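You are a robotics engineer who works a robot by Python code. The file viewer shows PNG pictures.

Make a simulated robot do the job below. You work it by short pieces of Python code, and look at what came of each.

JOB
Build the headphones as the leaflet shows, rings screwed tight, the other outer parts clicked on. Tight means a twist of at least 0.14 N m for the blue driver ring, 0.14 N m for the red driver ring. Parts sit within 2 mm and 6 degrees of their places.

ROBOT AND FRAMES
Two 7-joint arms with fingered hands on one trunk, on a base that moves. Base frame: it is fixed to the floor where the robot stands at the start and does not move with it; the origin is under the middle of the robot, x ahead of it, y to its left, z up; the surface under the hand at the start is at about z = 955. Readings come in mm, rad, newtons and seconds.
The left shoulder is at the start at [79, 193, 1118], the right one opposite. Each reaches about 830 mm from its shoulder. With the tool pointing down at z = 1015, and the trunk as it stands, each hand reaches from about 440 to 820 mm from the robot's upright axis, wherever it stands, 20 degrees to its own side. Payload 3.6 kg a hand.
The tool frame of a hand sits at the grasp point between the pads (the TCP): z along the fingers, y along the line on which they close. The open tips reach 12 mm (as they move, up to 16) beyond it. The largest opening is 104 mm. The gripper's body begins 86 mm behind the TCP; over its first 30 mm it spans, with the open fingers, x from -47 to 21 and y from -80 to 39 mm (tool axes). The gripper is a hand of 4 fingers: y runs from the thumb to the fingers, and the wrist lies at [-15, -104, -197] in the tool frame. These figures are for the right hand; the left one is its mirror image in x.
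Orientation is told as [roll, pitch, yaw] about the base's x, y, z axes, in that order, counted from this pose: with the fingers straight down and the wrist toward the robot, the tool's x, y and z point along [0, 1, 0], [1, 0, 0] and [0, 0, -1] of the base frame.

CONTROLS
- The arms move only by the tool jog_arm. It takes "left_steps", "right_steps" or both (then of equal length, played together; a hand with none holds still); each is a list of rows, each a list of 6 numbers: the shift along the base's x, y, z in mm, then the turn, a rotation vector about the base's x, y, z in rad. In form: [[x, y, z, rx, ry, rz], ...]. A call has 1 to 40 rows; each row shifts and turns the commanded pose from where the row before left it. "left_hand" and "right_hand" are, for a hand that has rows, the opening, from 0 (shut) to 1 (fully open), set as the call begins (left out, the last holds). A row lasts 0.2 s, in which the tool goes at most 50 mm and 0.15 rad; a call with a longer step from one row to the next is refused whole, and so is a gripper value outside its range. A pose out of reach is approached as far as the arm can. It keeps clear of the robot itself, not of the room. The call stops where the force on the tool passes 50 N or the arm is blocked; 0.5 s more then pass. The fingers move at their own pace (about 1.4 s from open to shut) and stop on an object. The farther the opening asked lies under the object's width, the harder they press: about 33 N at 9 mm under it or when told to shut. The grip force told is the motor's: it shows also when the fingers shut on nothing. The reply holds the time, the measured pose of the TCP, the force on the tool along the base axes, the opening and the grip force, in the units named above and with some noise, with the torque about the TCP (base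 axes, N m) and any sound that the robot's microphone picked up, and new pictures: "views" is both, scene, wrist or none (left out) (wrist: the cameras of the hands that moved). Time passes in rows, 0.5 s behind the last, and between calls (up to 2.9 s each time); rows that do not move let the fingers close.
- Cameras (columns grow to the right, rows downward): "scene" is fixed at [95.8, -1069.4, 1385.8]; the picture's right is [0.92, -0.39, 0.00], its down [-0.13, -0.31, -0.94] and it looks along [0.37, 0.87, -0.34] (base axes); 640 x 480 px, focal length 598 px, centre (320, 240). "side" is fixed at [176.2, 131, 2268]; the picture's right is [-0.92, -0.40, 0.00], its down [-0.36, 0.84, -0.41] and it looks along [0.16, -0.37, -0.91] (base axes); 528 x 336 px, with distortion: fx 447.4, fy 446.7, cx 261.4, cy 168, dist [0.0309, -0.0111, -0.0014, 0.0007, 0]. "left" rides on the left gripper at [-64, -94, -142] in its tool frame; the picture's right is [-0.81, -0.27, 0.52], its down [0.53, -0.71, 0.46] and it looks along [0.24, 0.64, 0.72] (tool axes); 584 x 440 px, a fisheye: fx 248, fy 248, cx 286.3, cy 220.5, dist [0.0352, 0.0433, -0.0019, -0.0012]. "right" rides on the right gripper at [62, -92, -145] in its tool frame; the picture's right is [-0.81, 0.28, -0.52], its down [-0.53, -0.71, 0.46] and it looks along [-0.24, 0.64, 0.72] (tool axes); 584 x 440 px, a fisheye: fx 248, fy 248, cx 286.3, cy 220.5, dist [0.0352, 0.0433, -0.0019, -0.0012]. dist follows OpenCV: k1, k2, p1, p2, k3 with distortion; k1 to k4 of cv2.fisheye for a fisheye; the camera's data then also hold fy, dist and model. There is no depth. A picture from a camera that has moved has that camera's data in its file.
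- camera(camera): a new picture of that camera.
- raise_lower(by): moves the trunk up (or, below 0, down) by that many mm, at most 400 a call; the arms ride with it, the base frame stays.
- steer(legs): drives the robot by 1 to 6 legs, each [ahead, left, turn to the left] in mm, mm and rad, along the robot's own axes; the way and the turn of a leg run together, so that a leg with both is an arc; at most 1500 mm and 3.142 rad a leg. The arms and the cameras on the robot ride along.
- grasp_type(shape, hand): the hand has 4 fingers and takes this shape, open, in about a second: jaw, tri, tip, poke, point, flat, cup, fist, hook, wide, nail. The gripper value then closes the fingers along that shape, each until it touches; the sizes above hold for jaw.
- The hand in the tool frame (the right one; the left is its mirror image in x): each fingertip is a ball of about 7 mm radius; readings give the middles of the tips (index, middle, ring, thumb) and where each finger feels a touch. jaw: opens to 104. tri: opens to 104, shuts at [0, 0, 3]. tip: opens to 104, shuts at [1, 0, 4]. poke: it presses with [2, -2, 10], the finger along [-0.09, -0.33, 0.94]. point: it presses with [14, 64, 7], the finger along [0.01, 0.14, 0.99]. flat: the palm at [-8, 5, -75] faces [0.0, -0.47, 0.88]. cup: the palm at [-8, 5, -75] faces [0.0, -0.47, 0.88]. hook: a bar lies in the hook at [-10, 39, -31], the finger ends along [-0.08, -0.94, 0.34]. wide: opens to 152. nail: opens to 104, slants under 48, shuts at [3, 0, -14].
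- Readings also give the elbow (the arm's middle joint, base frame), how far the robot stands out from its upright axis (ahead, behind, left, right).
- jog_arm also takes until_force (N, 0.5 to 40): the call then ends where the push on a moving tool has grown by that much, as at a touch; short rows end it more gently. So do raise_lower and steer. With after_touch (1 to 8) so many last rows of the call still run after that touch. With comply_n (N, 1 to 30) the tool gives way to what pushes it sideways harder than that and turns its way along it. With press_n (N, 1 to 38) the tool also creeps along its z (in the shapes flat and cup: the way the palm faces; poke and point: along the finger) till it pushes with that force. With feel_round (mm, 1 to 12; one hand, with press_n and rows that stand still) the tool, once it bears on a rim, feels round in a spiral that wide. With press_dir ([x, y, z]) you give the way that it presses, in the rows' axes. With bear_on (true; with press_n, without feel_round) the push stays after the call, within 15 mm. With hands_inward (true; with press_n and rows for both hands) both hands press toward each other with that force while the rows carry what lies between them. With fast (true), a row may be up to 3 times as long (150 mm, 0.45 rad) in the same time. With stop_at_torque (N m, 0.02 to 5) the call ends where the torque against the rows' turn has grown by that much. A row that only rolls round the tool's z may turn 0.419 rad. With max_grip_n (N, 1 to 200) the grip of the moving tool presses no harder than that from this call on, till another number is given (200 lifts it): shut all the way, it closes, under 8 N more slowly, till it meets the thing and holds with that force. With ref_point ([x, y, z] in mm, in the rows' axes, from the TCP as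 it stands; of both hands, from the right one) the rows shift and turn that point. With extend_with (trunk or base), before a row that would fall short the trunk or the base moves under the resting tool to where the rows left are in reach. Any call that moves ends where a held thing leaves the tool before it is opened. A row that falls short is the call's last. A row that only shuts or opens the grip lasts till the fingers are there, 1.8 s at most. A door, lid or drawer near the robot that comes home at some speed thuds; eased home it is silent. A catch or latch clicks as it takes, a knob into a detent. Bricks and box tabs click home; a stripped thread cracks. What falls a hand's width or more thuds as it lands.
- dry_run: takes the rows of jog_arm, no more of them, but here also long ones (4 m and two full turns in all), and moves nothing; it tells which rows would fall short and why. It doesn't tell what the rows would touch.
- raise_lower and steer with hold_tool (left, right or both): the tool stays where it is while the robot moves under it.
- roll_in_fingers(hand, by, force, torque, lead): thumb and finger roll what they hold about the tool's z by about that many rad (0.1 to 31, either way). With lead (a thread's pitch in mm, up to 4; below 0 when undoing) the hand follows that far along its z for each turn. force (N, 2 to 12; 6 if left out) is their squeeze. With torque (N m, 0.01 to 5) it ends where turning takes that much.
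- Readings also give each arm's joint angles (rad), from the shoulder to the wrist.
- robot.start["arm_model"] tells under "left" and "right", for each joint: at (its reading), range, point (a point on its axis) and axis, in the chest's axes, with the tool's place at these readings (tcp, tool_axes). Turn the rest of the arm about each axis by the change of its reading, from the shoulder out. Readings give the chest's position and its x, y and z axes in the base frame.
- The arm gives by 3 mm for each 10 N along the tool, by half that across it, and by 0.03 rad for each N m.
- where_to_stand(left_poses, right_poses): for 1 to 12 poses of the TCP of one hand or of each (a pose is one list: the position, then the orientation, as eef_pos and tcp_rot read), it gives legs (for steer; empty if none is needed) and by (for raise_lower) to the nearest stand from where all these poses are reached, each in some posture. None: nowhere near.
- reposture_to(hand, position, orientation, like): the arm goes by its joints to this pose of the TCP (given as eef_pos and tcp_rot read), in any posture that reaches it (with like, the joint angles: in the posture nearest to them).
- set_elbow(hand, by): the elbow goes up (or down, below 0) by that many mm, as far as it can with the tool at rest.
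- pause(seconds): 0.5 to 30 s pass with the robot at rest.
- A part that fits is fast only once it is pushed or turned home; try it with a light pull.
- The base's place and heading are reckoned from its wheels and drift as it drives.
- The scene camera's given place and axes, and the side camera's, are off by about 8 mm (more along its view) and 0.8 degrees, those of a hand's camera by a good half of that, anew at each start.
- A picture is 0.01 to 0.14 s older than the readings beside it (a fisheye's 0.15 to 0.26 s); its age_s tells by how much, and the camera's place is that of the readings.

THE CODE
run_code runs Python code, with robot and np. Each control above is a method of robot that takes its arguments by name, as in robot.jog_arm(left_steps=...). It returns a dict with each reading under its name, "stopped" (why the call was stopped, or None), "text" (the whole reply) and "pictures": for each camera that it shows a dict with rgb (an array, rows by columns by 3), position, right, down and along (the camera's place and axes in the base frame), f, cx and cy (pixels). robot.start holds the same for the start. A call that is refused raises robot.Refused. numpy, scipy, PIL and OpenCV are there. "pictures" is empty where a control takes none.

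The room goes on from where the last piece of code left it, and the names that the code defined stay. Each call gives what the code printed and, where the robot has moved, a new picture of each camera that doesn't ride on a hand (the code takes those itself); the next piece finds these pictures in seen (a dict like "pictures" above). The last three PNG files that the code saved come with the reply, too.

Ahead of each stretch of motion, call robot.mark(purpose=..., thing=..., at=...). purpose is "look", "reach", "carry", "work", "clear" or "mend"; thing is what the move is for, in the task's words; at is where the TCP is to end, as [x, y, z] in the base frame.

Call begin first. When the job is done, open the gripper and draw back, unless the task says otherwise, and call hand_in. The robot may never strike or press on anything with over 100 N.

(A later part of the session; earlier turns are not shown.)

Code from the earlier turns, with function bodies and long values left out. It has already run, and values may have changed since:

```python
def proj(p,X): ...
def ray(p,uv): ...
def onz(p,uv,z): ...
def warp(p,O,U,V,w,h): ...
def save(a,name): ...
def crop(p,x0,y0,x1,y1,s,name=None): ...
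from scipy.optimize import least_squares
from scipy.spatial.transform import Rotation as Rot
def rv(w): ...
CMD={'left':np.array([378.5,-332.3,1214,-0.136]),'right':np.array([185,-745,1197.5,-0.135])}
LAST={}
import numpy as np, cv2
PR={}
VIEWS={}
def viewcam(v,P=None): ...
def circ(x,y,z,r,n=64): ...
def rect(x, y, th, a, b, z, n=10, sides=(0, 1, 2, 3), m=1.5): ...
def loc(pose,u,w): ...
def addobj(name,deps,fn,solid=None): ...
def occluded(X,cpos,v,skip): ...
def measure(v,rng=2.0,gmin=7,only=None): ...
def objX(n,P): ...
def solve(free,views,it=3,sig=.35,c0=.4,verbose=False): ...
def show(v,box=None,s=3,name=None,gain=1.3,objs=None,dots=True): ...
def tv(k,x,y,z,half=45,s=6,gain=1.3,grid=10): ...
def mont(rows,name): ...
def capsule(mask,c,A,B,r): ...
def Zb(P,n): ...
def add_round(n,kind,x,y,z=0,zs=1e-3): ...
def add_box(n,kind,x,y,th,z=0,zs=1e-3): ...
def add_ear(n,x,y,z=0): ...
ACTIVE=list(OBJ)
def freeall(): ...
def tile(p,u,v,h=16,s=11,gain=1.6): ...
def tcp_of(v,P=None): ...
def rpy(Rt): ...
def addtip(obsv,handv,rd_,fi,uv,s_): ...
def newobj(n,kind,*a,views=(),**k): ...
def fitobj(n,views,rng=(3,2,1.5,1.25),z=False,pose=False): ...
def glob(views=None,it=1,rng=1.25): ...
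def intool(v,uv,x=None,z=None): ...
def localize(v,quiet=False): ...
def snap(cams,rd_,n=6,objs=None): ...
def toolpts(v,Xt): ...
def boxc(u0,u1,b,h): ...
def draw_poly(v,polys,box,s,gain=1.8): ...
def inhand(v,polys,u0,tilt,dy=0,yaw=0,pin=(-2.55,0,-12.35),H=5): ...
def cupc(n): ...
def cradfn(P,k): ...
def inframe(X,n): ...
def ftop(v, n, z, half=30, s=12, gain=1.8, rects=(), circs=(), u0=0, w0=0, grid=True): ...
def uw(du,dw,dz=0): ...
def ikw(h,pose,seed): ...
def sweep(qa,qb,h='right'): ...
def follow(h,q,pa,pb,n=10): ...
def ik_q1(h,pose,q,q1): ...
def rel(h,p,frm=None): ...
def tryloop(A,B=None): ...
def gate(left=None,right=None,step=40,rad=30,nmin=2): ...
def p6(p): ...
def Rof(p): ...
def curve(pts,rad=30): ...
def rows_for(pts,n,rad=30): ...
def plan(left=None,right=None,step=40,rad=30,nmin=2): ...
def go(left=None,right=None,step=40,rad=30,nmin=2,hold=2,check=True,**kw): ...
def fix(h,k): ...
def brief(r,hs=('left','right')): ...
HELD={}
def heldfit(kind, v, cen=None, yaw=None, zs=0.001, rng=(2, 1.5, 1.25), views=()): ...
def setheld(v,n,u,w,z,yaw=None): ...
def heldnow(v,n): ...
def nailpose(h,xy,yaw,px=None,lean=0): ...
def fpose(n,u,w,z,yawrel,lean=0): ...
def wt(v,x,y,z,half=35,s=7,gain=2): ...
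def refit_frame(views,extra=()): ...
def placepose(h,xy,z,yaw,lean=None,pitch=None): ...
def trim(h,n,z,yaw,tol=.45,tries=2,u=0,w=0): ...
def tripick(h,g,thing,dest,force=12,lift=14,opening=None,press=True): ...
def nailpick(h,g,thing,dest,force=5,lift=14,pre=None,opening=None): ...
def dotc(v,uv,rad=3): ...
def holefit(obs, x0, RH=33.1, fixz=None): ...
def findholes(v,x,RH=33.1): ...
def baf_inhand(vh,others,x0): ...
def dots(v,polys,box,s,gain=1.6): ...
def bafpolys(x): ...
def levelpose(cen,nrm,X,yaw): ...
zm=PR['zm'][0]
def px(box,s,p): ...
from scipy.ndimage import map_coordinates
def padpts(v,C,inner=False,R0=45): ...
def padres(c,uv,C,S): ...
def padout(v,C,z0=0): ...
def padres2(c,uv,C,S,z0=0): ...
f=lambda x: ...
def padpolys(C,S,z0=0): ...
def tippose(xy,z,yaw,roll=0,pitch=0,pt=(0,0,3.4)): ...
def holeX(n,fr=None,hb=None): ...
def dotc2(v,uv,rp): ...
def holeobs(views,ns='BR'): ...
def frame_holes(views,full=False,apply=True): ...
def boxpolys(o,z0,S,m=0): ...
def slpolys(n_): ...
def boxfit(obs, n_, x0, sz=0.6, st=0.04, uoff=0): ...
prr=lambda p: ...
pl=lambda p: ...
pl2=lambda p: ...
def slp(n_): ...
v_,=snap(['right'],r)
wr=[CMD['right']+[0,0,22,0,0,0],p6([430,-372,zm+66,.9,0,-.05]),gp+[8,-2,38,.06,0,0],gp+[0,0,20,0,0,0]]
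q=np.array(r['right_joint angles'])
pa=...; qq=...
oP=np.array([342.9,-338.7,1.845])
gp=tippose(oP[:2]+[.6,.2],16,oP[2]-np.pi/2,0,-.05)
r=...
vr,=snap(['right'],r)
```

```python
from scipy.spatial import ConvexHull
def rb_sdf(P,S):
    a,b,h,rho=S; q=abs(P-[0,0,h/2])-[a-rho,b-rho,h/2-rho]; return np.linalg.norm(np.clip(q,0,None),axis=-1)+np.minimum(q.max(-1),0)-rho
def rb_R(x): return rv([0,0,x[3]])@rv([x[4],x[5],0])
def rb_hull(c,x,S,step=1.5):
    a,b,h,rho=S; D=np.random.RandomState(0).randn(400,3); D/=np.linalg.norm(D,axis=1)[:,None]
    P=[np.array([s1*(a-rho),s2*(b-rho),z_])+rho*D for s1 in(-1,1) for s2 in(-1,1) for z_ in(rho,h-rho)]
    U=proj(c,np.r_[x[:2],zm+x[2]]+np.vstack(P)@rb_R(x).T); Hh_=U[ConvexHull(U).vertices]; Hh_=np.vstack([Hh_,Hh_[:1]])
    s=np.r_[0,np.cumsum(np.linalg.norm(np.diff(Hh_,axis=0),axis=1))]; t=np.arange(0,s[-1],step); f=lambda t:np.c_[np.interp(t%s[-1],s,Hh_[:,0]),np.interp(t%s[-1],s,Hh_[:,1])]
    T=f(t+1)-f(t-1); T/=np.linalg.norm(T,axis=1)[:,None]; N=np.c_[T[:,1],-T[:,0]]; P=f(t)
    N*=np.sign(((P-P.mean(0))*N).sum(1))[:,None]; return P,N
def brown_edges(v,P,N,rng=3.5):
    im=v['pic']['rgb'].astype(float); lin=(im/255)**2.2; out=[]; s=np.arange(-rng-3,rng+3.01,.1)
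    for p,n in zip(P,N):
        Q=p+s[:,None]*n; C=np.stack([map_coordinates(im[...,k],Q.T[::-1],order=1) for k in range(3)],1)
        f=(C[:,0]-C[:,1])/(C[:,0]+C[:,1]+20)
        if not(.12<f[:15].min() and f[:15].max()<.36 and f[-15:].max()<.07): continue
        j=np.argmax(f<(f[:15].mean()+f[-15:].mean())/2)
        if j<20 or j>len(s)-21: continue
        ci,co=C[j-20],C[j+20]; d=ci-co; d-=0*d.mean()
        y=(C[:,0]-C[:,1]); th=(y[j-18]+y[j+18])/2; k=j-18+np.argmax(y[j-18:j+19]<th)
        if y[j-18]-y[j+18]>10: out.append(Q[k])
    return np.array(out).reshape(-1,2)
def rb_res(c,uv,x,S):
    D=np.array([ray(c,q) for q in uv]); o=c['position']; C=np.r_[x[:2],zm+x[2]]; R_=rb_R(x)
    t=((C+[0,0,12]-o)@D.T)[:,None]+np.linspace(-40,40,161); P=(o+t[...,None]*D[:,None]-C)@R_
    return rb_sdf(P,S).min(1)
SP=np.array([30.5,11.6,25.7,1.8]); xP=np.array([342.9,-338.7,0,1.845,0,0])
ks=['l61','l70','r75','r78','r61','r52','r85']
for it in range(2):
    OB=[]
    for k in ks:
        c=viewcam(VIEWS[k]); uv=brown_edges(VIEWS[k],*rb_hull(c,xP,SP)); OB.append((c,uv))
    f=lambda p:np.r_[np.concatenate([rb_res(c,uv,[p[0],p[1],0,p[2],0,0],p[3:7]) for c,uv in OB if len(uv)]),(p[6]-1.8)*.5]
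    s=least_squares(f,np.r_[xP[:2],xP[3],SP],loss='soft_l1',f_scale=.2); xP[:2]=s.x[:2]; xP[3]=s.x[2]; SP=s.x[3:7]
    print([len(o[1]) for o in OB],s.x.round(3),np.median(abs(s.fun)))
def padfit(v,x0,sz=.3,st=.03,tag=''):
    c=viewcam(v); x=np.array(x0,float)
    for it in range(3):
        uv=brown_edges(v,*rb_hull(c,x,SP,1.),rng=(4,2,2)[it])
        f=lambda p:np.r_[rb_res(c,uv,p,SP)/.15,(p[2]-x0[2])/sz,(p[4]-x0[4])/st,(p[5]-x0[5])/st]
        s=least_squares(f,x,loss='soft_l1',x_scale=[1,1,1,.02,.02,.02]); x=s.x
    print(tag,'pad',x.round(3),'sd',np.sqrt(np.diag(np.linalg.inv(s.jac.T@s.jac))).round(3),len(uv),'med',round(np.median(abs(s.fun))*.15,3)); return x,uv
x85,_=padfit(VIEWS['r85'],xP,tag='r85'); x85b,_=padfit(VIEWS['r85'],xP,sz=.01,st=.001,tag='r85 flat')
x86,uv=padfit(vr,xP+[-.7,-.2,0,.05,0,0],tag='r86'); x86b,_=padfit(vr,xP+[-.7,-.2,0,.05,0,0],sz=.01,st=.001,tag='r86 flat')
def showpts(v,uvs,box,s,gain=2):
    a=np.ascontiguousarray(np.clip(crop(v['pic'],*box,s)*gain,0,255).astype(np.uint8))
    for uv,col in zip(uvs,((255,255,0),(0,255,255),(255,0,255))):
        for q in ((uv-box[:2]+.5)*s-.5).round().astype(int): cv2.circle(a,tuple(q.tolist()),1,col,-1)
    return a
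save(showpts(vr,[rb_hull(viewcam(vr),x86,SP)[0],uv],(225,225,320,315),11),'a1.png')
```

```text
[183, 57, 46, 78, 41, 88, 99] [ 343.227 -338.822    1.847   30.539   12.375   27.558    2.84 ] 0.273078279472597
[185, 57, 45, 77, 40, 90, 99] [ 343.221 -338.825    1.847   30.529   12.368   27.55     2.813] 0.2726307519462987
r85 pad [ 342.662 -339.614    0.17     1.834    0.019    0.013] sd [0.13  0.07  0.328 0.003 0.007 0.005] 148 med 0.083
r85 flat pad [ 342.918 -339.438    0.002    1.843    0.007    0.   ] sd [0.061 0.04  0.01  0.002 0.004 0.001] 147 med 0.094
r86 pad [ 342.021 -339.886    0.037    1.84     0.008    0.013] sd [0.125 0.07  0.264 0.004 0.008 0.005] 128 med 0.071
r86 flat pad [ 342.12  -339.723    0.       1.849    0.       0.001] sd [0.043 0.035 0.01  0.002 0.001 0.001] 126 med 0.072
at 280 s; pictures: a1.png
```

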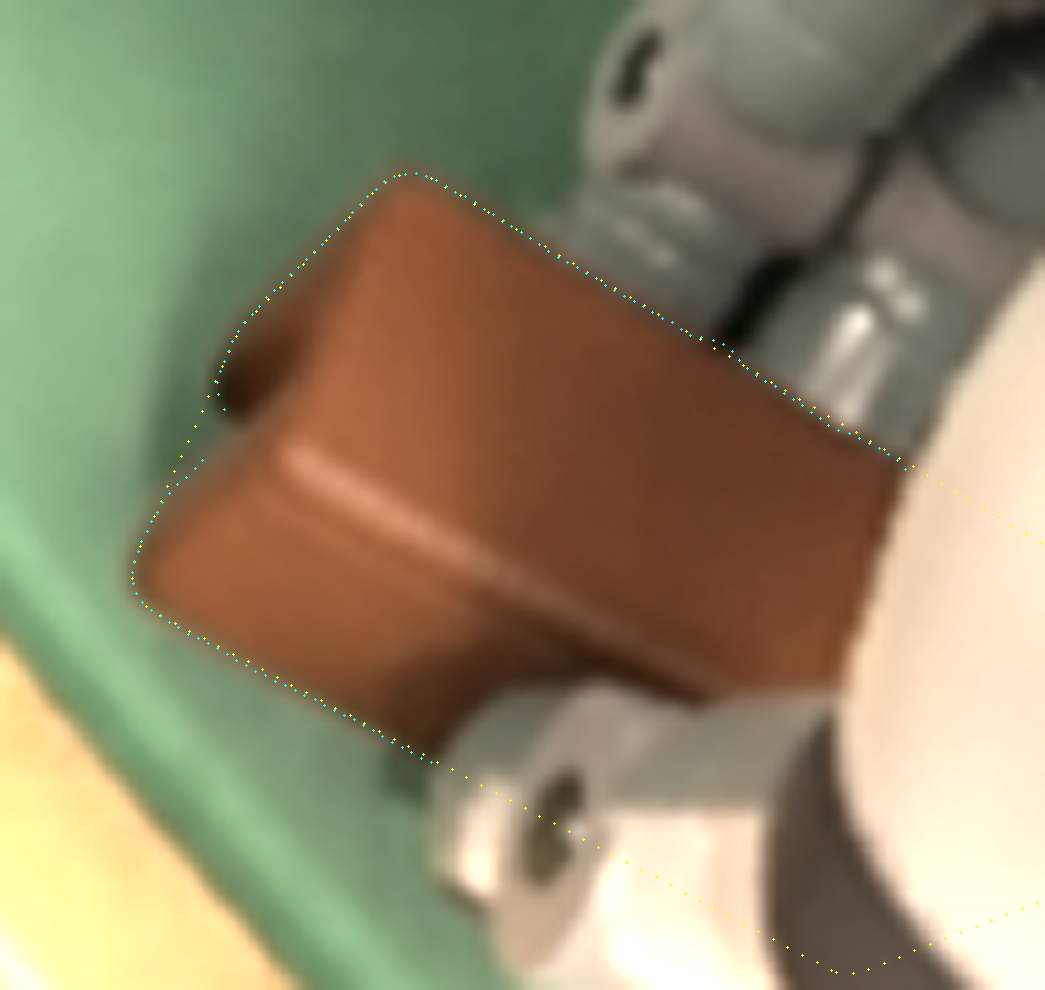

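```python
t_,Rt=tcp_of(vr); Xp=np.r_[x86b[:2],zm]; HELD['right']=dict(cen=Rt.T@(Xp-t_),yaw=1.848-rpy(Rt)[2]); print(HELD['right'])
PADR=Rt.T@rb_R(np.r_[0,0,0,1.848,0,0]); tilt0=rpy(Rt)[:2]
CMD['right']=np.r_[t_,gp[3:]]
th=PR['frame'][2]; bc=np.array(loc(PR['frame'],165.,0)); print(bc)
g=placepose('right',bc,27,th+np.pi/2); print(g)
wr=[CMD['right']+[3,0,28,0,0,0],CMD['right']+[45,-2,46,-.08,0,0],g+[-50,7,20,.08,0,0],g+[-5,1,9,0,0,0],g]
robot.mark(purpose="carry",thing="head pad",at=[float(x) for x in g[:3]])
r=go(right=wr,step=30)
vr,=snap(['right'],r); refit_frame([vr])
crop(vr['pic'],0,0,584,440,2,'a_right.png')
```

```text
{'cen': array([-1.099, -2.399, 19.344]), 'yaw': np.float64(1.5742661952045458)}
[ 586.046 -349.244]
[ 587.613 -348.353 1013.758   -0.138    0.      -0.05 ]
t 282.9 
  right [588.3, -347.5, 1015.3] [0.003, -0.045, -0.135] F [0.31, 0.0, -0.22] M [0.0, 0.05, -0.01] w 20.6 g 11.9 tips [9.2, 15.0, 3.7] [0.0, -19.2, 2.4] touch [[8.8, 11.3, 4.0], [-8.3, 12.6, 3.1], None, [-0.1, -12.6, 3.3]]
r87 tcp [ 588.   -348.5  1013.72] [ 0.006 -0.045 -0.136] n 215 med 0.15 corr [ 0.2  1.  -1.1] sd [0.22 0.16 0.15]
n 221 median |r| 0.155
frame [ 426.238 -328.166   -0.115] moved [ 3.703 -1.034  0.02 ] [ 2.802 49.918  0.042]
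r87 [ 588.05 -348.51 1013.72]
at 283 s; pictures: scene, side, a_right.png
```

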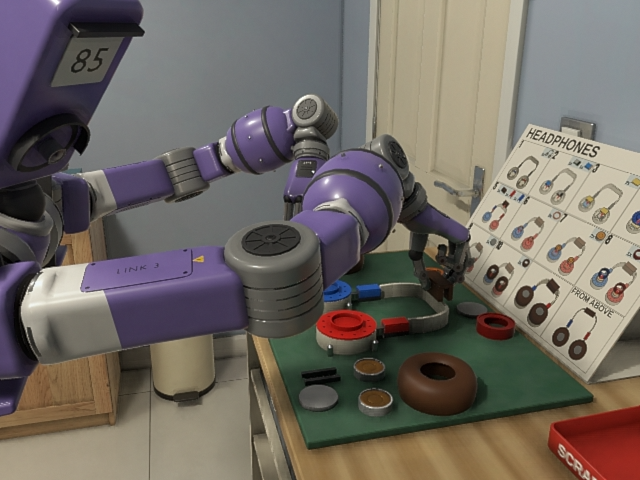

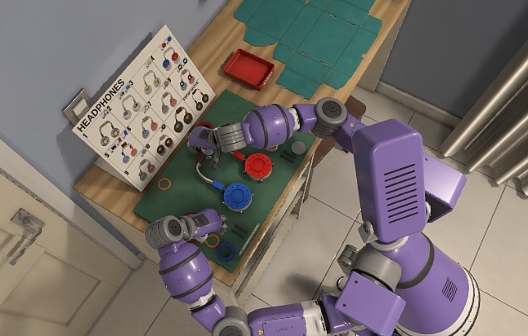

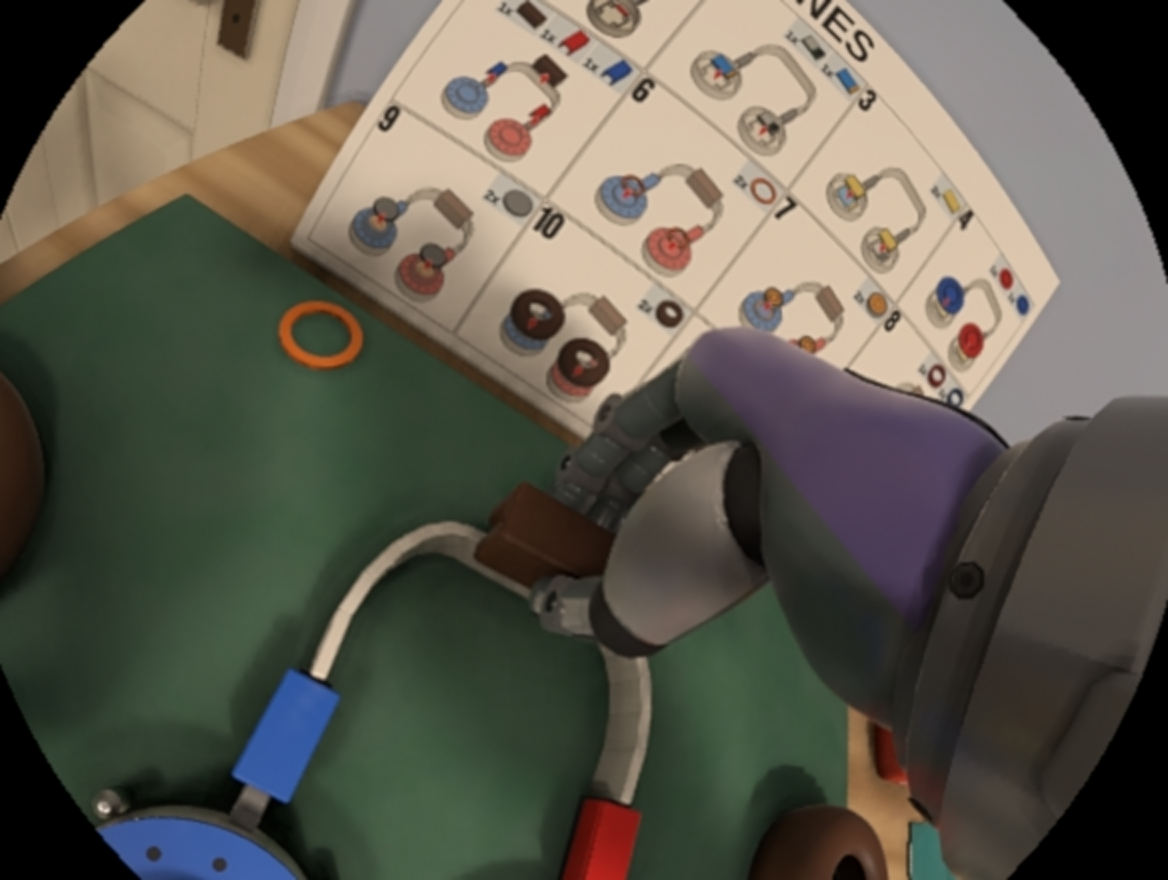

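```python
PR['frame']=np.array([422.534,-327.131,-0.134]); frame_holes([VIEWS['r85'],VIEWS['r86']],apply=False); frame_holes([VIEWS['r84']],apply=False)
localize(vr)
def band_edges(v,fr):
    # returns image points of the outer (far) and inner (near) outline of the band, with the scan angle
    c=viewcam(v); im=v['pic']['rgb'].astype(float); O=[];I=[]
    th=fr[2]; U=np.array([np.cos(th),np.sin(th)]); Wv=np.array([-np.sin(th),np.cos(th)]); C=np.array(loc(fr,100,0))
    for a in np.arange(-1.55,1.56,.02):
        d=np.cos(a)*U+np.sin(a)*Wv; s=np.arange(35,85,.1); Q=proj(c,np.c_[C+s[:,None]*d,np.full(len(s),zm+23.1)])
        if not((Q>2).all() and Q[:,0].max()<im.shape[1]-2 and Q[:,1].max()<im.shape[0]-2): continue
        Cc=np.stack([map_coordinates(im[...,k],Q.T[::-1],order=1) for k in range(3)],1)
        f=(Cc[:,0]-Cc[:,1])/(Cc[:,0]+Cc[:,1]+10); wh=(f>-.02)&(f<.09)&(Cc[:,0]>50); gr=f<-.07
        run=np.convolve(wh,np.ones(25),'same')>24
        if not run.any(): continue
        j0=np.argmax(run)-12; j1=len(run)-1-np.argmax(run[::-1])+12
        for j,sg,L in((j1,1,O),(j0,-1,I)):
            if not(45<j<len(s)-45): continue
            out=slice(j+15,j+40) if sg>0 else slice(j-40,j-15)
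            if not gr[out].all(): continue
            y=Cc[:,0]; yi=y[j-sg*22]; yo=y[j+sg*18]; t=(yi+yo)/2; idx=np.arange(j-sg*22,j+sg*19,sg); k=idx[np.argmax(y[idx]<t)]
            if yi-yo>25: L.append(np.r_[Q[k],a])
    return np.array(O).reshape(-1,3),np.array(I).reshape(-1,3)
def tofr(c,uv,z,fr):
    X=np.array([onz(c,q,zm+z)[:2] for q in uv])-fr[:2]; th=fr[2]; return np.c_[X@[np.cos(th),np.sin(th)],X@[-np.sin(th),np.cos(th)]]
fr0=np.array([422.66,-327.97,-.139]); TO=[];TI=[]
for k in ('r67','r68','r69','r70'):
    O,I=band_edges(VIEWS[k],fr0); c=viewcam(VIEWS[k]); TO.append(tofr(c,O[:,:2],23.1,fr0)); TI.append(tofr(c,I[:,:2],0,fr0))
O,I=band_edges(vr,PR['frame']); c=viewcam(vr); NO=tofr(c,O[:,:2],23.1,PR['frame']); NI=tofr(c,I[:,:2],0,PR['frame'])
a=np.full((1000,1500,3),255,np.uint8); tf=lambda p:(int(750-p[1]*10),int(1000-(p[0]-80)*10))
for L,col in ((np.vstack(TO),(255,0,0)),(np.vstack(TI),(255,160,0)),(NO,(0,0,255)),(NI,(0,160,0))):
    for p in L: cv2.circle(a,tf(p),2,col,-1)
save(a,'a1.png')
for nm,L in (('old outer',np.vstack(TO)),('old inner',np.vstack(TI)),('new outer',NO),('new inner',NI)):
    m=(abs(L[:,1])<30)&(L[:,0]>150)
    if m.sum()>2: print(nm,m.sum(),np.polyfit(L[m,1],L[m,0],1).round(4),L[m,1].min(),L[m,1].max(),L[m,0].mean())
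save(showpts(vr,[O[:,:2],I[:,:2]],(140,220,340,420),5),'a2.png')
```

```text
frame [ 422.867 -328.193   -0.136]  {'r85B': 9, 'r86B': 9} med px 0.17
frame [ 422.574 -327.226   -0.135]  {'r84B': 8, 'r84R': 12} med px 0.14
r87 tcp [ 588.   -348.5  1013.72] [ 0.006 -0.045 -0.136] n 215 med 0.15 corr [ 0.2  1.  -1.1] sd [0.22 0.16 0.15]
old outer 100 [  0.001 167.882] -29.497090270847373 29.536951203646197 167.89404558443658
old inner 131 [  0.004 163.142] -29.667016466336328 29.17584915434641 163.12900299024375
new inner 37 [  0.186 160.532] -29.557654917524022 29.096183056517294 160.24523267375943
at 283 s; pictures: a1.png, a2.png
```

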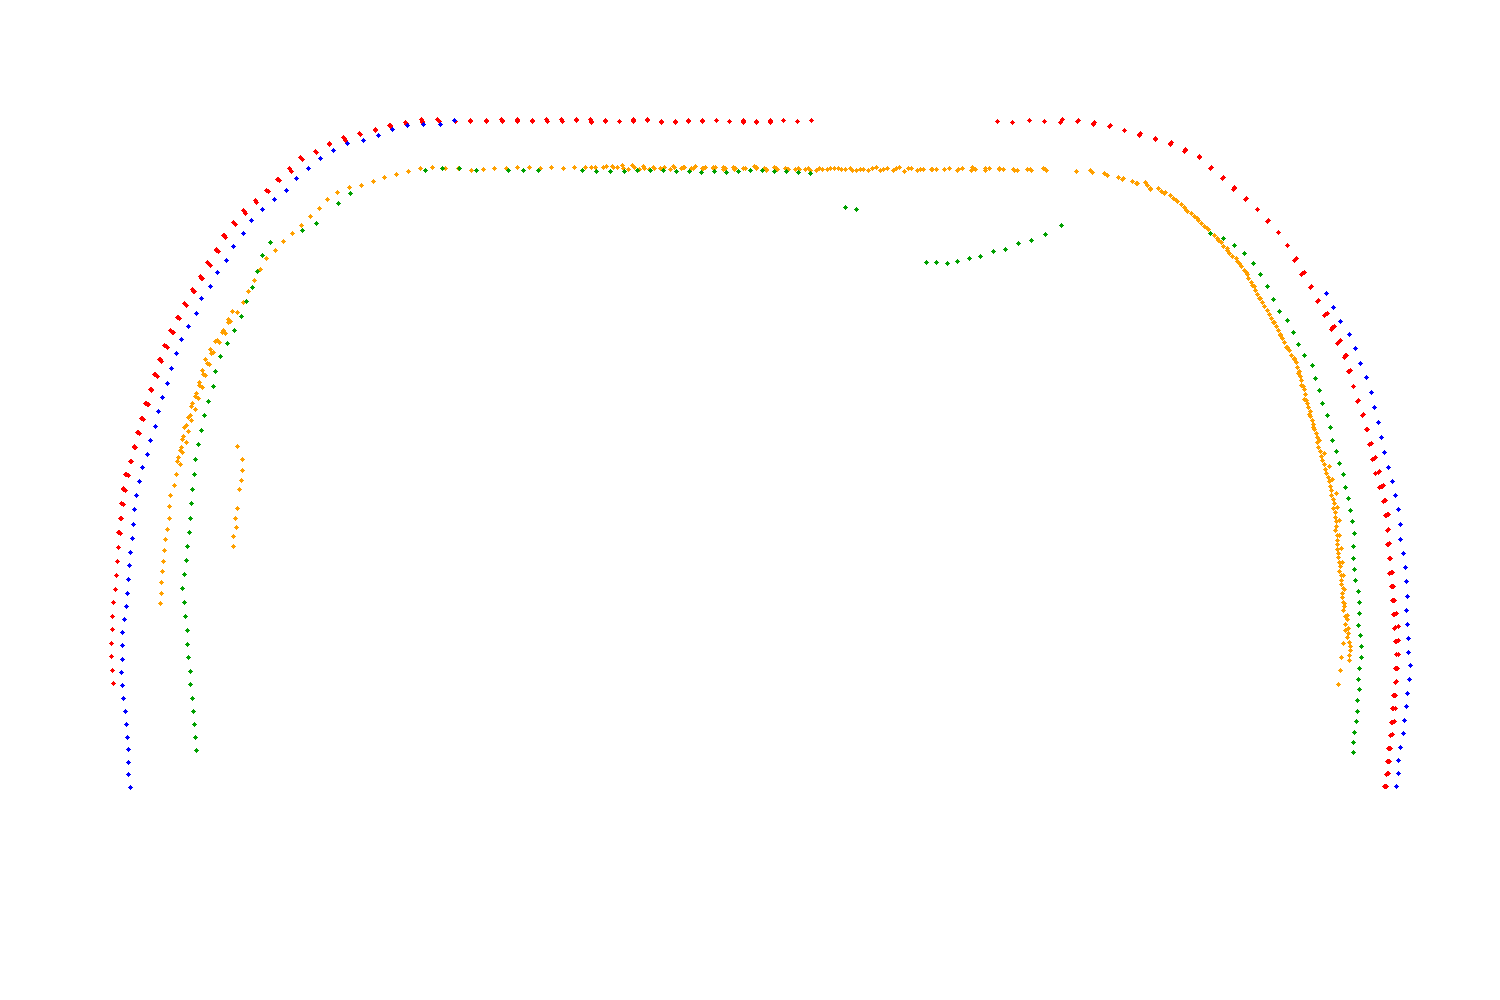

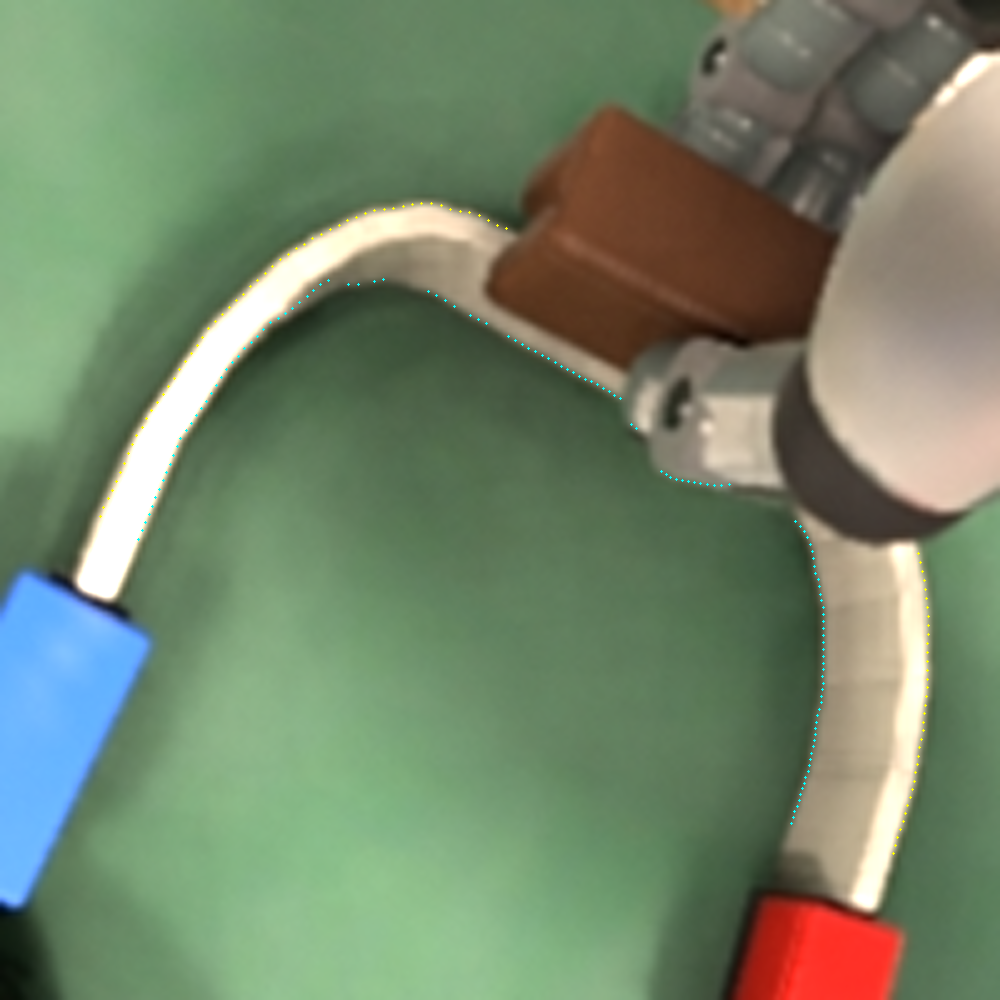

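```python
def polar(L): return np.arctan2(L[:,1],L[:,0]-100),np.hypot(L[:,0]-100,L[:,1])
def mkcurve(L):
    a,r_=polar(L); g_=np.arange(-1.55,1.56,.02); out=[]
    for t in g_:
        m=abs(a-t)<.045
        out.append(np.polyval(np.polyfit(a[m]-t,r_[m],1),0) if m.sum()>3 and np.ptp(a[m])>.02 else np.nan)
    return g_,np.array(out)
CO=mkcurve(np.vstack(TO)); Li=np.vstack(TI); CI=mkcurve(Li[(Li[:,1]<50)])
def bandfit(v,fr):
    c=viewcam(v); O,I=band_edges(v,fr); I=I[(I[:,2]<.55)]
    def res(x):
        out=[]
        for uv,z,Cv in((O,23.1,CO),(I,0,CI)):
            a,r_=polar(tofr(c,uv[:,:2],z,x)); out.append(np.nan_to_num(r_-np.interp(a,*Cv)))
        return np.concatenate(out)
    r0=res(fr); m=abs(r0)<2.2
    s=least_squares(lambda x:res(x)[m],fr,loss='soft_l1',f_scale=.15,x_scale=[1,1,.01],diff_step=1e-6); print('band frame',s.x.round(4),m.sum(),np.median(abs(s.fun)).round(3)); return s.x
PR['frame']=bandfit(vr,PR['frame']); frame_holes([vr],apply=False)
def padnow(v,fit=True):
    t_,Rt=tcp_of(v); X=t_+Rt@HELD['right']['cen']; Rp=Rt@PADR; yaw=np.arctan2(Rp[1,0],Rp[0,0]); tl=Rot.from_matrix(rv([0,0,-yaw])@Rp).as_rotvec()
    x0=np.r_[X[:2],X[2]-zm,yaw,tl[:2]]; fr=PR['frame']; th=fr[2]
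    def rep(x,t): d=x[:2]-fr[:2]; print(t,'u',round(d@[np.cos(th),np.sin(th)]-165.5,2),'w',round(d@[-np.sin(th),np.cos(th)],2),'z',round(x[2],2),'yaw',round(x[3]-th-np.pi/2,4),'tilt',x[4:].round(3))
    rep(x0,'by hand')
    if fit: x,uv=padfit(v,x0,sz=.15,st=.004); rep(x,'seen'); return x,uv
x,uv=padnow(vr)
save(showpts(vr,[rb_hull(viewcam(vr),x,SP)[0],uv],(225,225,320,315),11),'a1.png')
```

```text
band frame [ 422.166 -327.666   -0.141] 164 0.111
frame [ 422.287 -328.239   -0.141]  {'r87B': 1} med px 0.0
by hand u 0.1 w 1.61 z 26.96 yaw 0.008 tilt [-0.003  0.004]
 pad [ 586.4   -349.187   26.952    1.447   -0.004    0.006] sd [0.14  0.081 0.15  0.004 0.004 0.003] 71 med 0.057
seen u 0.13 w 1.69 z 26.95 yaw 0.0164 tilt [-0.004  0.006]
at 283 s; pictures: a1.png
```

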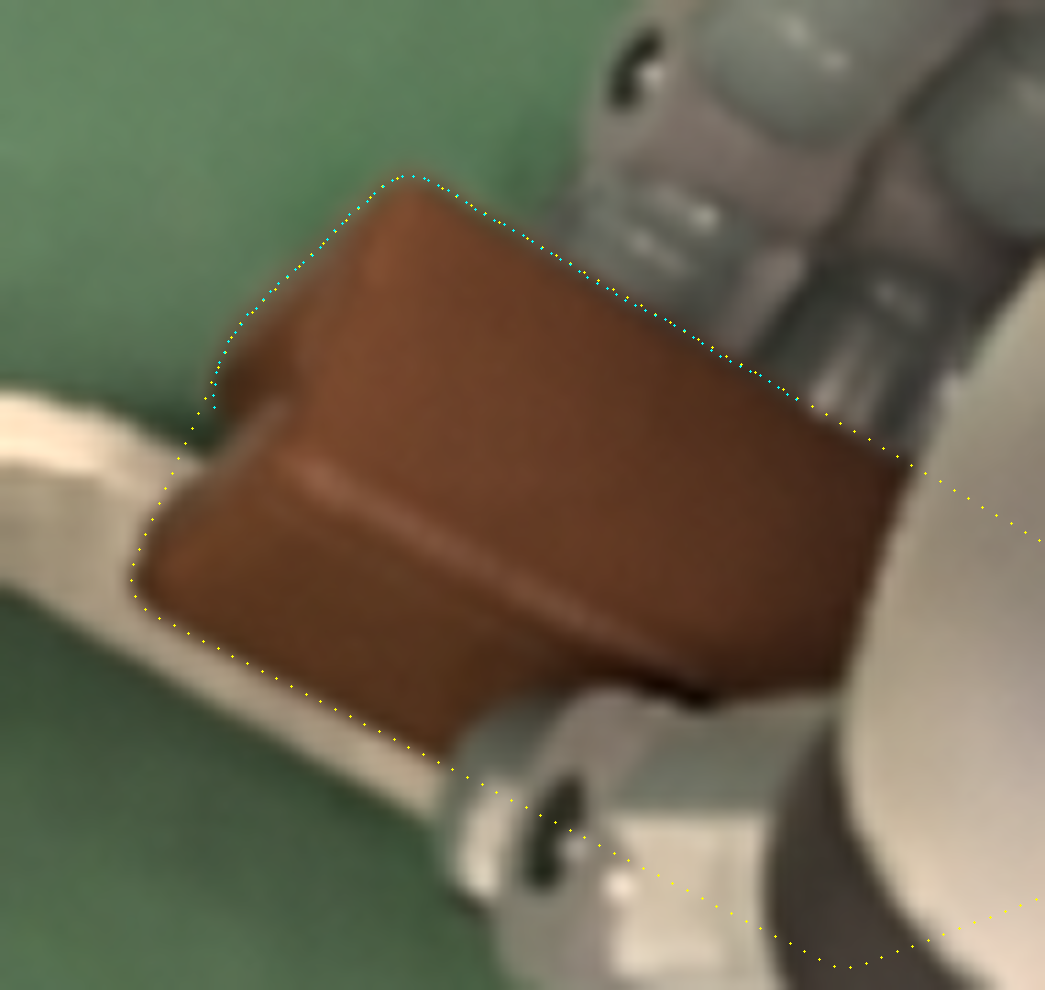

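```python
d=uw(-.1,-2.0,-2.5)
robot.mark(purpose="work",thing="head pad",at=[587.6,-350.4,987.])
r=robot.jog_arm(right_steps=[[*map(float,d[:3]),0,0,-.011],[0]*6,[0]*6]); brief(r,['right'])
if 'band' in ACTIVE: pass
vr,=snap(['right'],r); PR['frame']=bandfit(vr,PR['frame']); x,uv=padnow(vr)
save(showpts(vr,[rb_hull(viewcam(vr),x,SP)[0],uv],(215,225,320,315),10),'a1.png')
```

```text
t 283.6 
  right [588.5, -349.1, 1011.9] [0.005, -0.048, -0.15] F [-0.02, 0.33, -0.38] M [-0.01, 0.0, -0.02] w 20.6 g 11.7 tips [9.2, 15.0, 3.7] [0.0, -19.2, 2.4] touch [[8.3, 10.8, 4.0], [-8.9, 11.6, 3.4], None, [0.5, -13.2, 3.0]]
r88 tcp [ 587.46 -350.5  1011.24] [ 0.005 -0.047 -0.148] n 214 med 0.13 corr [-0.2 -0.7  1. ] sd [0.22 0.15 0.16]
band frame [ 422.163 -327.095   -0.144] 162 0.113
by hand u -0.05 w -0.45 z 24.48 yaw -0.0007 tilt [-0.004  0.005]
 pad [ 583.497 -350.073   27.404    1.425    0.       0.01 ] sd [0.17  0.11  0.348 0.004 0.007 0.004] 101 med 0.068
seen u -2.54 w 0.4 z 27.4 yaw -0.0021 tilt [0.   0.01]
at 284 s; pictures: scene, side, a1.png
```

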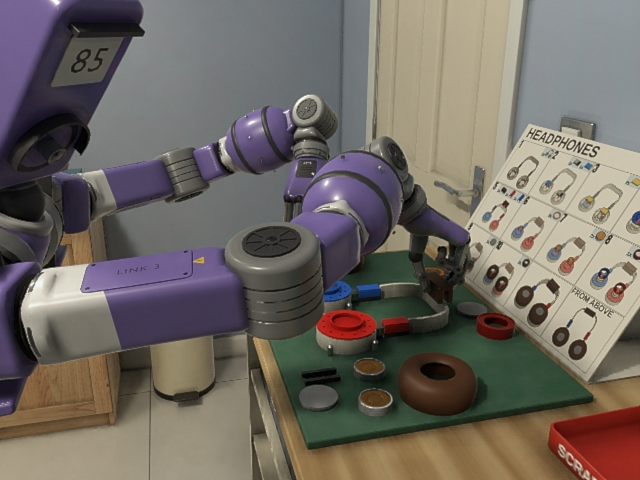

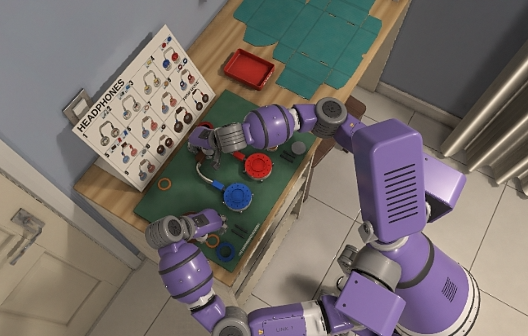

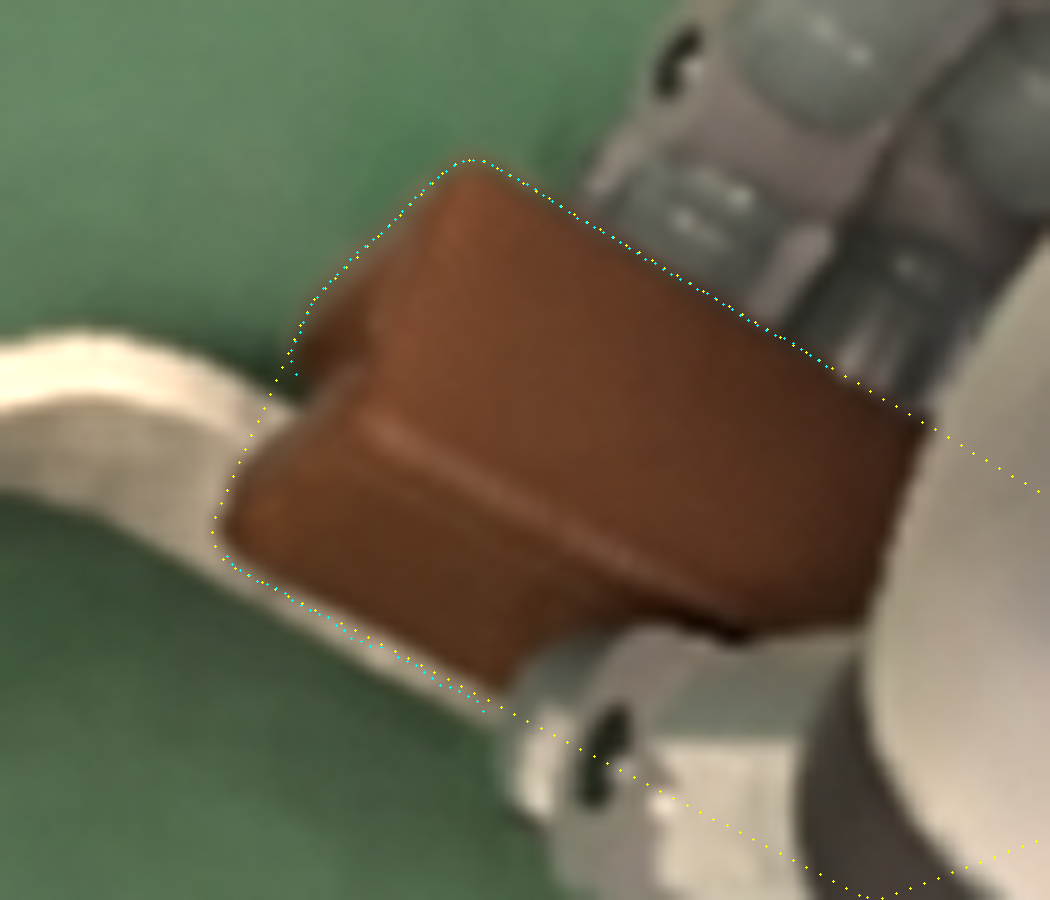

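```python
r=robot.jog_arm(right_steps=[[0,0,-1.5,0,0,0]]*2+[[0,0,-3,0,0,0]]*8,until_force=3); brief(r,['right'])
r=robot.pause(seconds=.5); brief(r,['right'])
vr,=snap(['right'],r); PR['frame']=bandfit(vr,PR['frame']); padnow(vr,False)
save(np.clip(crop(vr['pic'],205,215,325,325,9)*2,0,255).astype(np.uint8),'a1.png')
```

```text
t 286.2 heard: snap | stopped in row 10 (right hand): the force on the tool changed by as much as was asked; the commanded pose now lies on the row's line, as far along as the tool got
  right [588.0, -349.9, 990.1] [0.004, -0.046, -0.15] F [1.0, -0.7, -1.0] M [-0.01, 0.01, -0.03] w 20.5 g 12.1 tips [9.2, 15.0, 3.7] [1.7, -19.2, 3.3] touch [[9.1, 12.2, 3.0], [-7.9, 12.7, 3.0], None, [0.9, -13.3, 3.5]]
t 286.7 
  right [588.0, -349.8, 990.1] [0.004, -0.046, -0.15] F [-0.15, -0.46, 0.18] M [0.01, 0.03, 0.03] w 20.5 g 12.3 tips [9.2, 15.0, 3.7] [1.7, -19.2, 3.3] touch [[8.8, 12.2, 3.1], [-8.1, 12.2, 3.3], None, [1.1, -13.1, 2.6]]
r89 tcp [ 587.58 -350.65  989.31] [ 0.002 -0.046 -0.15 ] n 206 med 0.15 corr [-0.7  1.1 -0.3] sd [0.3  0.14 0.34]
band frame [ 422.849 -332.072   -0.108] 134 0.126
by hand u -1.27 w -1.67 z 2.55 yaw -0.0382 tilt [-0.003  0.008]
at 287 s; pictures: scene, side, a1.png
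```

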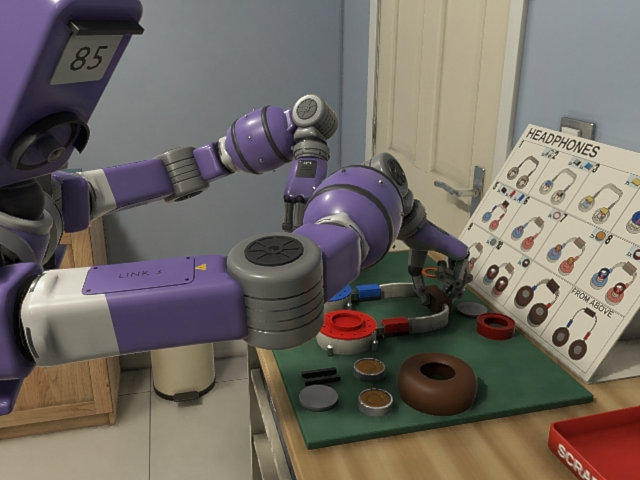

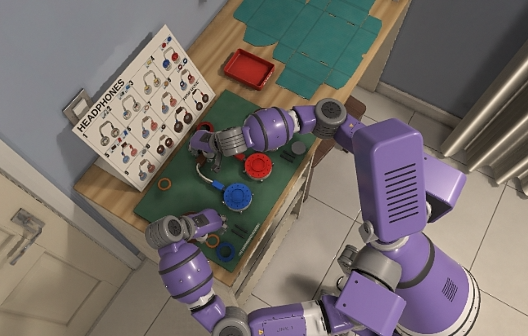

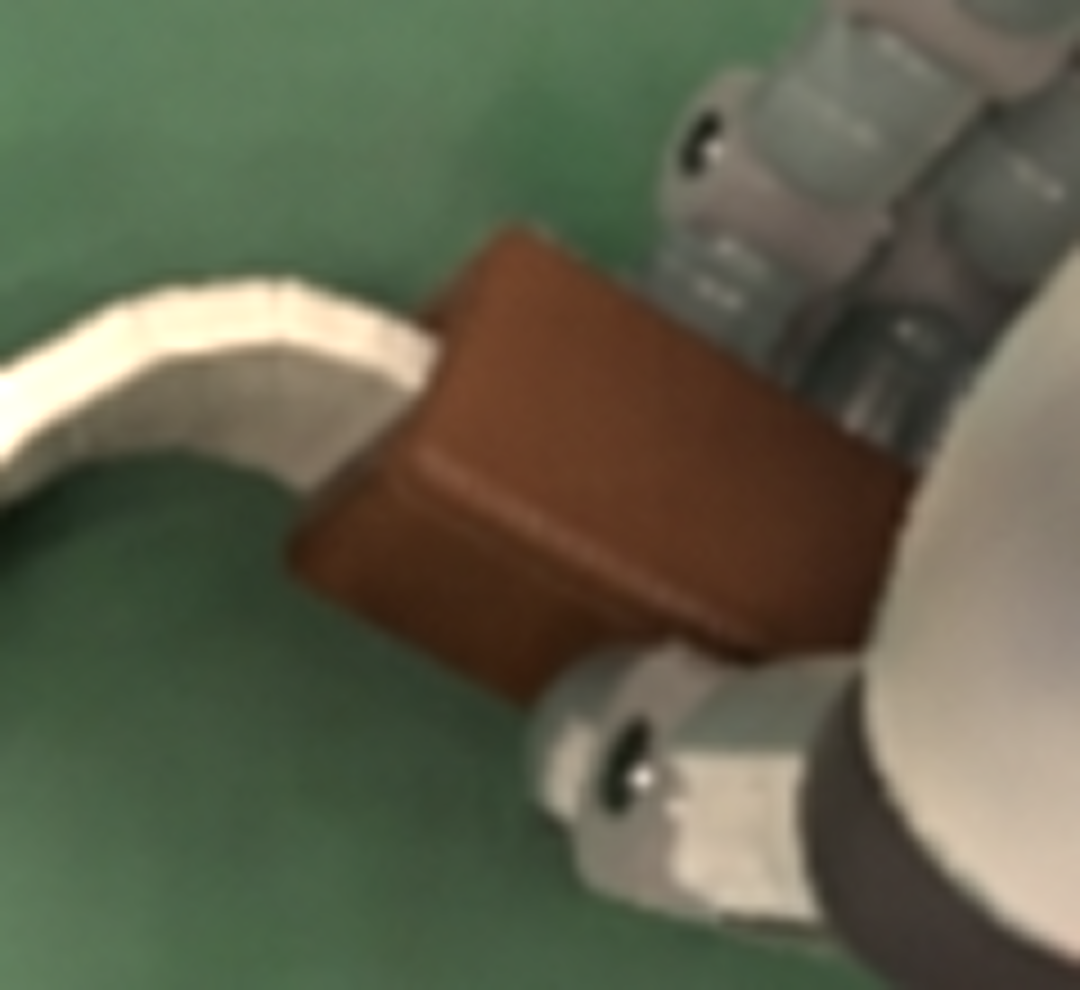

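```python
PR['frame']=np.array([422.2,-327.6,-.141])
r=robot.jog_arm(right_steps=[[0,0,-3,0,0,0],[0]*6,[0]*6]); brief(r,['right'])
v_,=snap(['right'],r); padnow(v_,False)
r=robot.jog_arm(right_steps=[[0,0,5,0,0,0],[0]*6,[0]*6,[0]*6]); brief(r,['right']); LAST['r']=r
vr,=snap(['right'],r); padnow(vr,False)
save(np.clip(crop(vr['pic'],205,215,325,325,9)*2,0,255).astype(np.uint8),'a1.png')
def sideview(v,vh,x,s=8):
    t_,Rt=tcp_of(vh); O=t_+Rt@[x,-80,-90]; a=np.ascontiguousarray(np.clip(warp(viewcam(v),O,Rt[:,1]/s,Rt[:,2]/s,160*s,110*s)*1.6,0,255).astype(np.uint8))
    for k in range(-80,81,10): cv2.line(a,((k+80)*s,0),((k+80)*s,110*s),(255,255,0) if k==0 else (90,200,255),1)
    for k in range(-90,21,10): cv2.line(a,(0,(k+90)*s),(160*s,(k+90)*s),(255,255,0) if k==0 else (90,200,255),1)
    print('camera in tool',(Rt.T@(viewcam(v)['position']-t_)).round()); return a
save(sideview(VIEWS['l61'],VIEWS['r61'],5),'a2.png'); save(sideview(VIEWS['r60'],VIEWS['l60'],-5),'a3.png')
```

```text
t 287.4 
  right [588.0, -349.5, 989.8] [0.008, -0.048, -0.151] F [0.31, -0.24, 2.66] M [-0.02, 0.03, -0.03] w 20.4 g 12.1 tips [9.2, 15.0, 3.7] [0.1, -17.6, 3.0] touch [[9.7, 11.8, 3.3], [-9.4, 11.5, 4.1], None, [-0.4, -12.6, 3.1]]
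r90 tcp [ 587.51 -350.55  988.88] [ 0.003 -0.049 -0.15 ] n 206 med 0.12 corr [-0.1 -0.  -0.1] sd [0.29 0.14 0.33]
by hand u -0.08 w -0.52 z 2.12 yaw -0.0056 tilt [-0.006  0.007]
t 288.3 
  right [588.5, -348.4, 992.1] [0.006, -0.047, -0.151] F [0.34, -0.13, -0.87] M [0.0, 0.01, -0.02] w 20.3 g 12.0 tips [9.2, 15.0, 3.7] [0.1, -19.2, 3.2] touch [[9.5, 12.5, 3.4], [-8.8, 12.5, 4.3], None, [0.1, -12.5, 3.0]]
r91 tcp [ 587.55 -350.2   990.54] [ 0.003 -0.045 -0.15 ] n 205 med 0.12 corr [0.1 1.  0.4] sd [0.31 0.14 0.33]
by hand u -0.14 w -0.16 z 3.79 yaw -0.0057 tilt [-0.003  0.007]
camera in tool [ 287.  116. -103.]
camera in tool [-529.   68. -211.]
at 288 s; pictures: scene, side, a1.png, a2.png, a3.png
```

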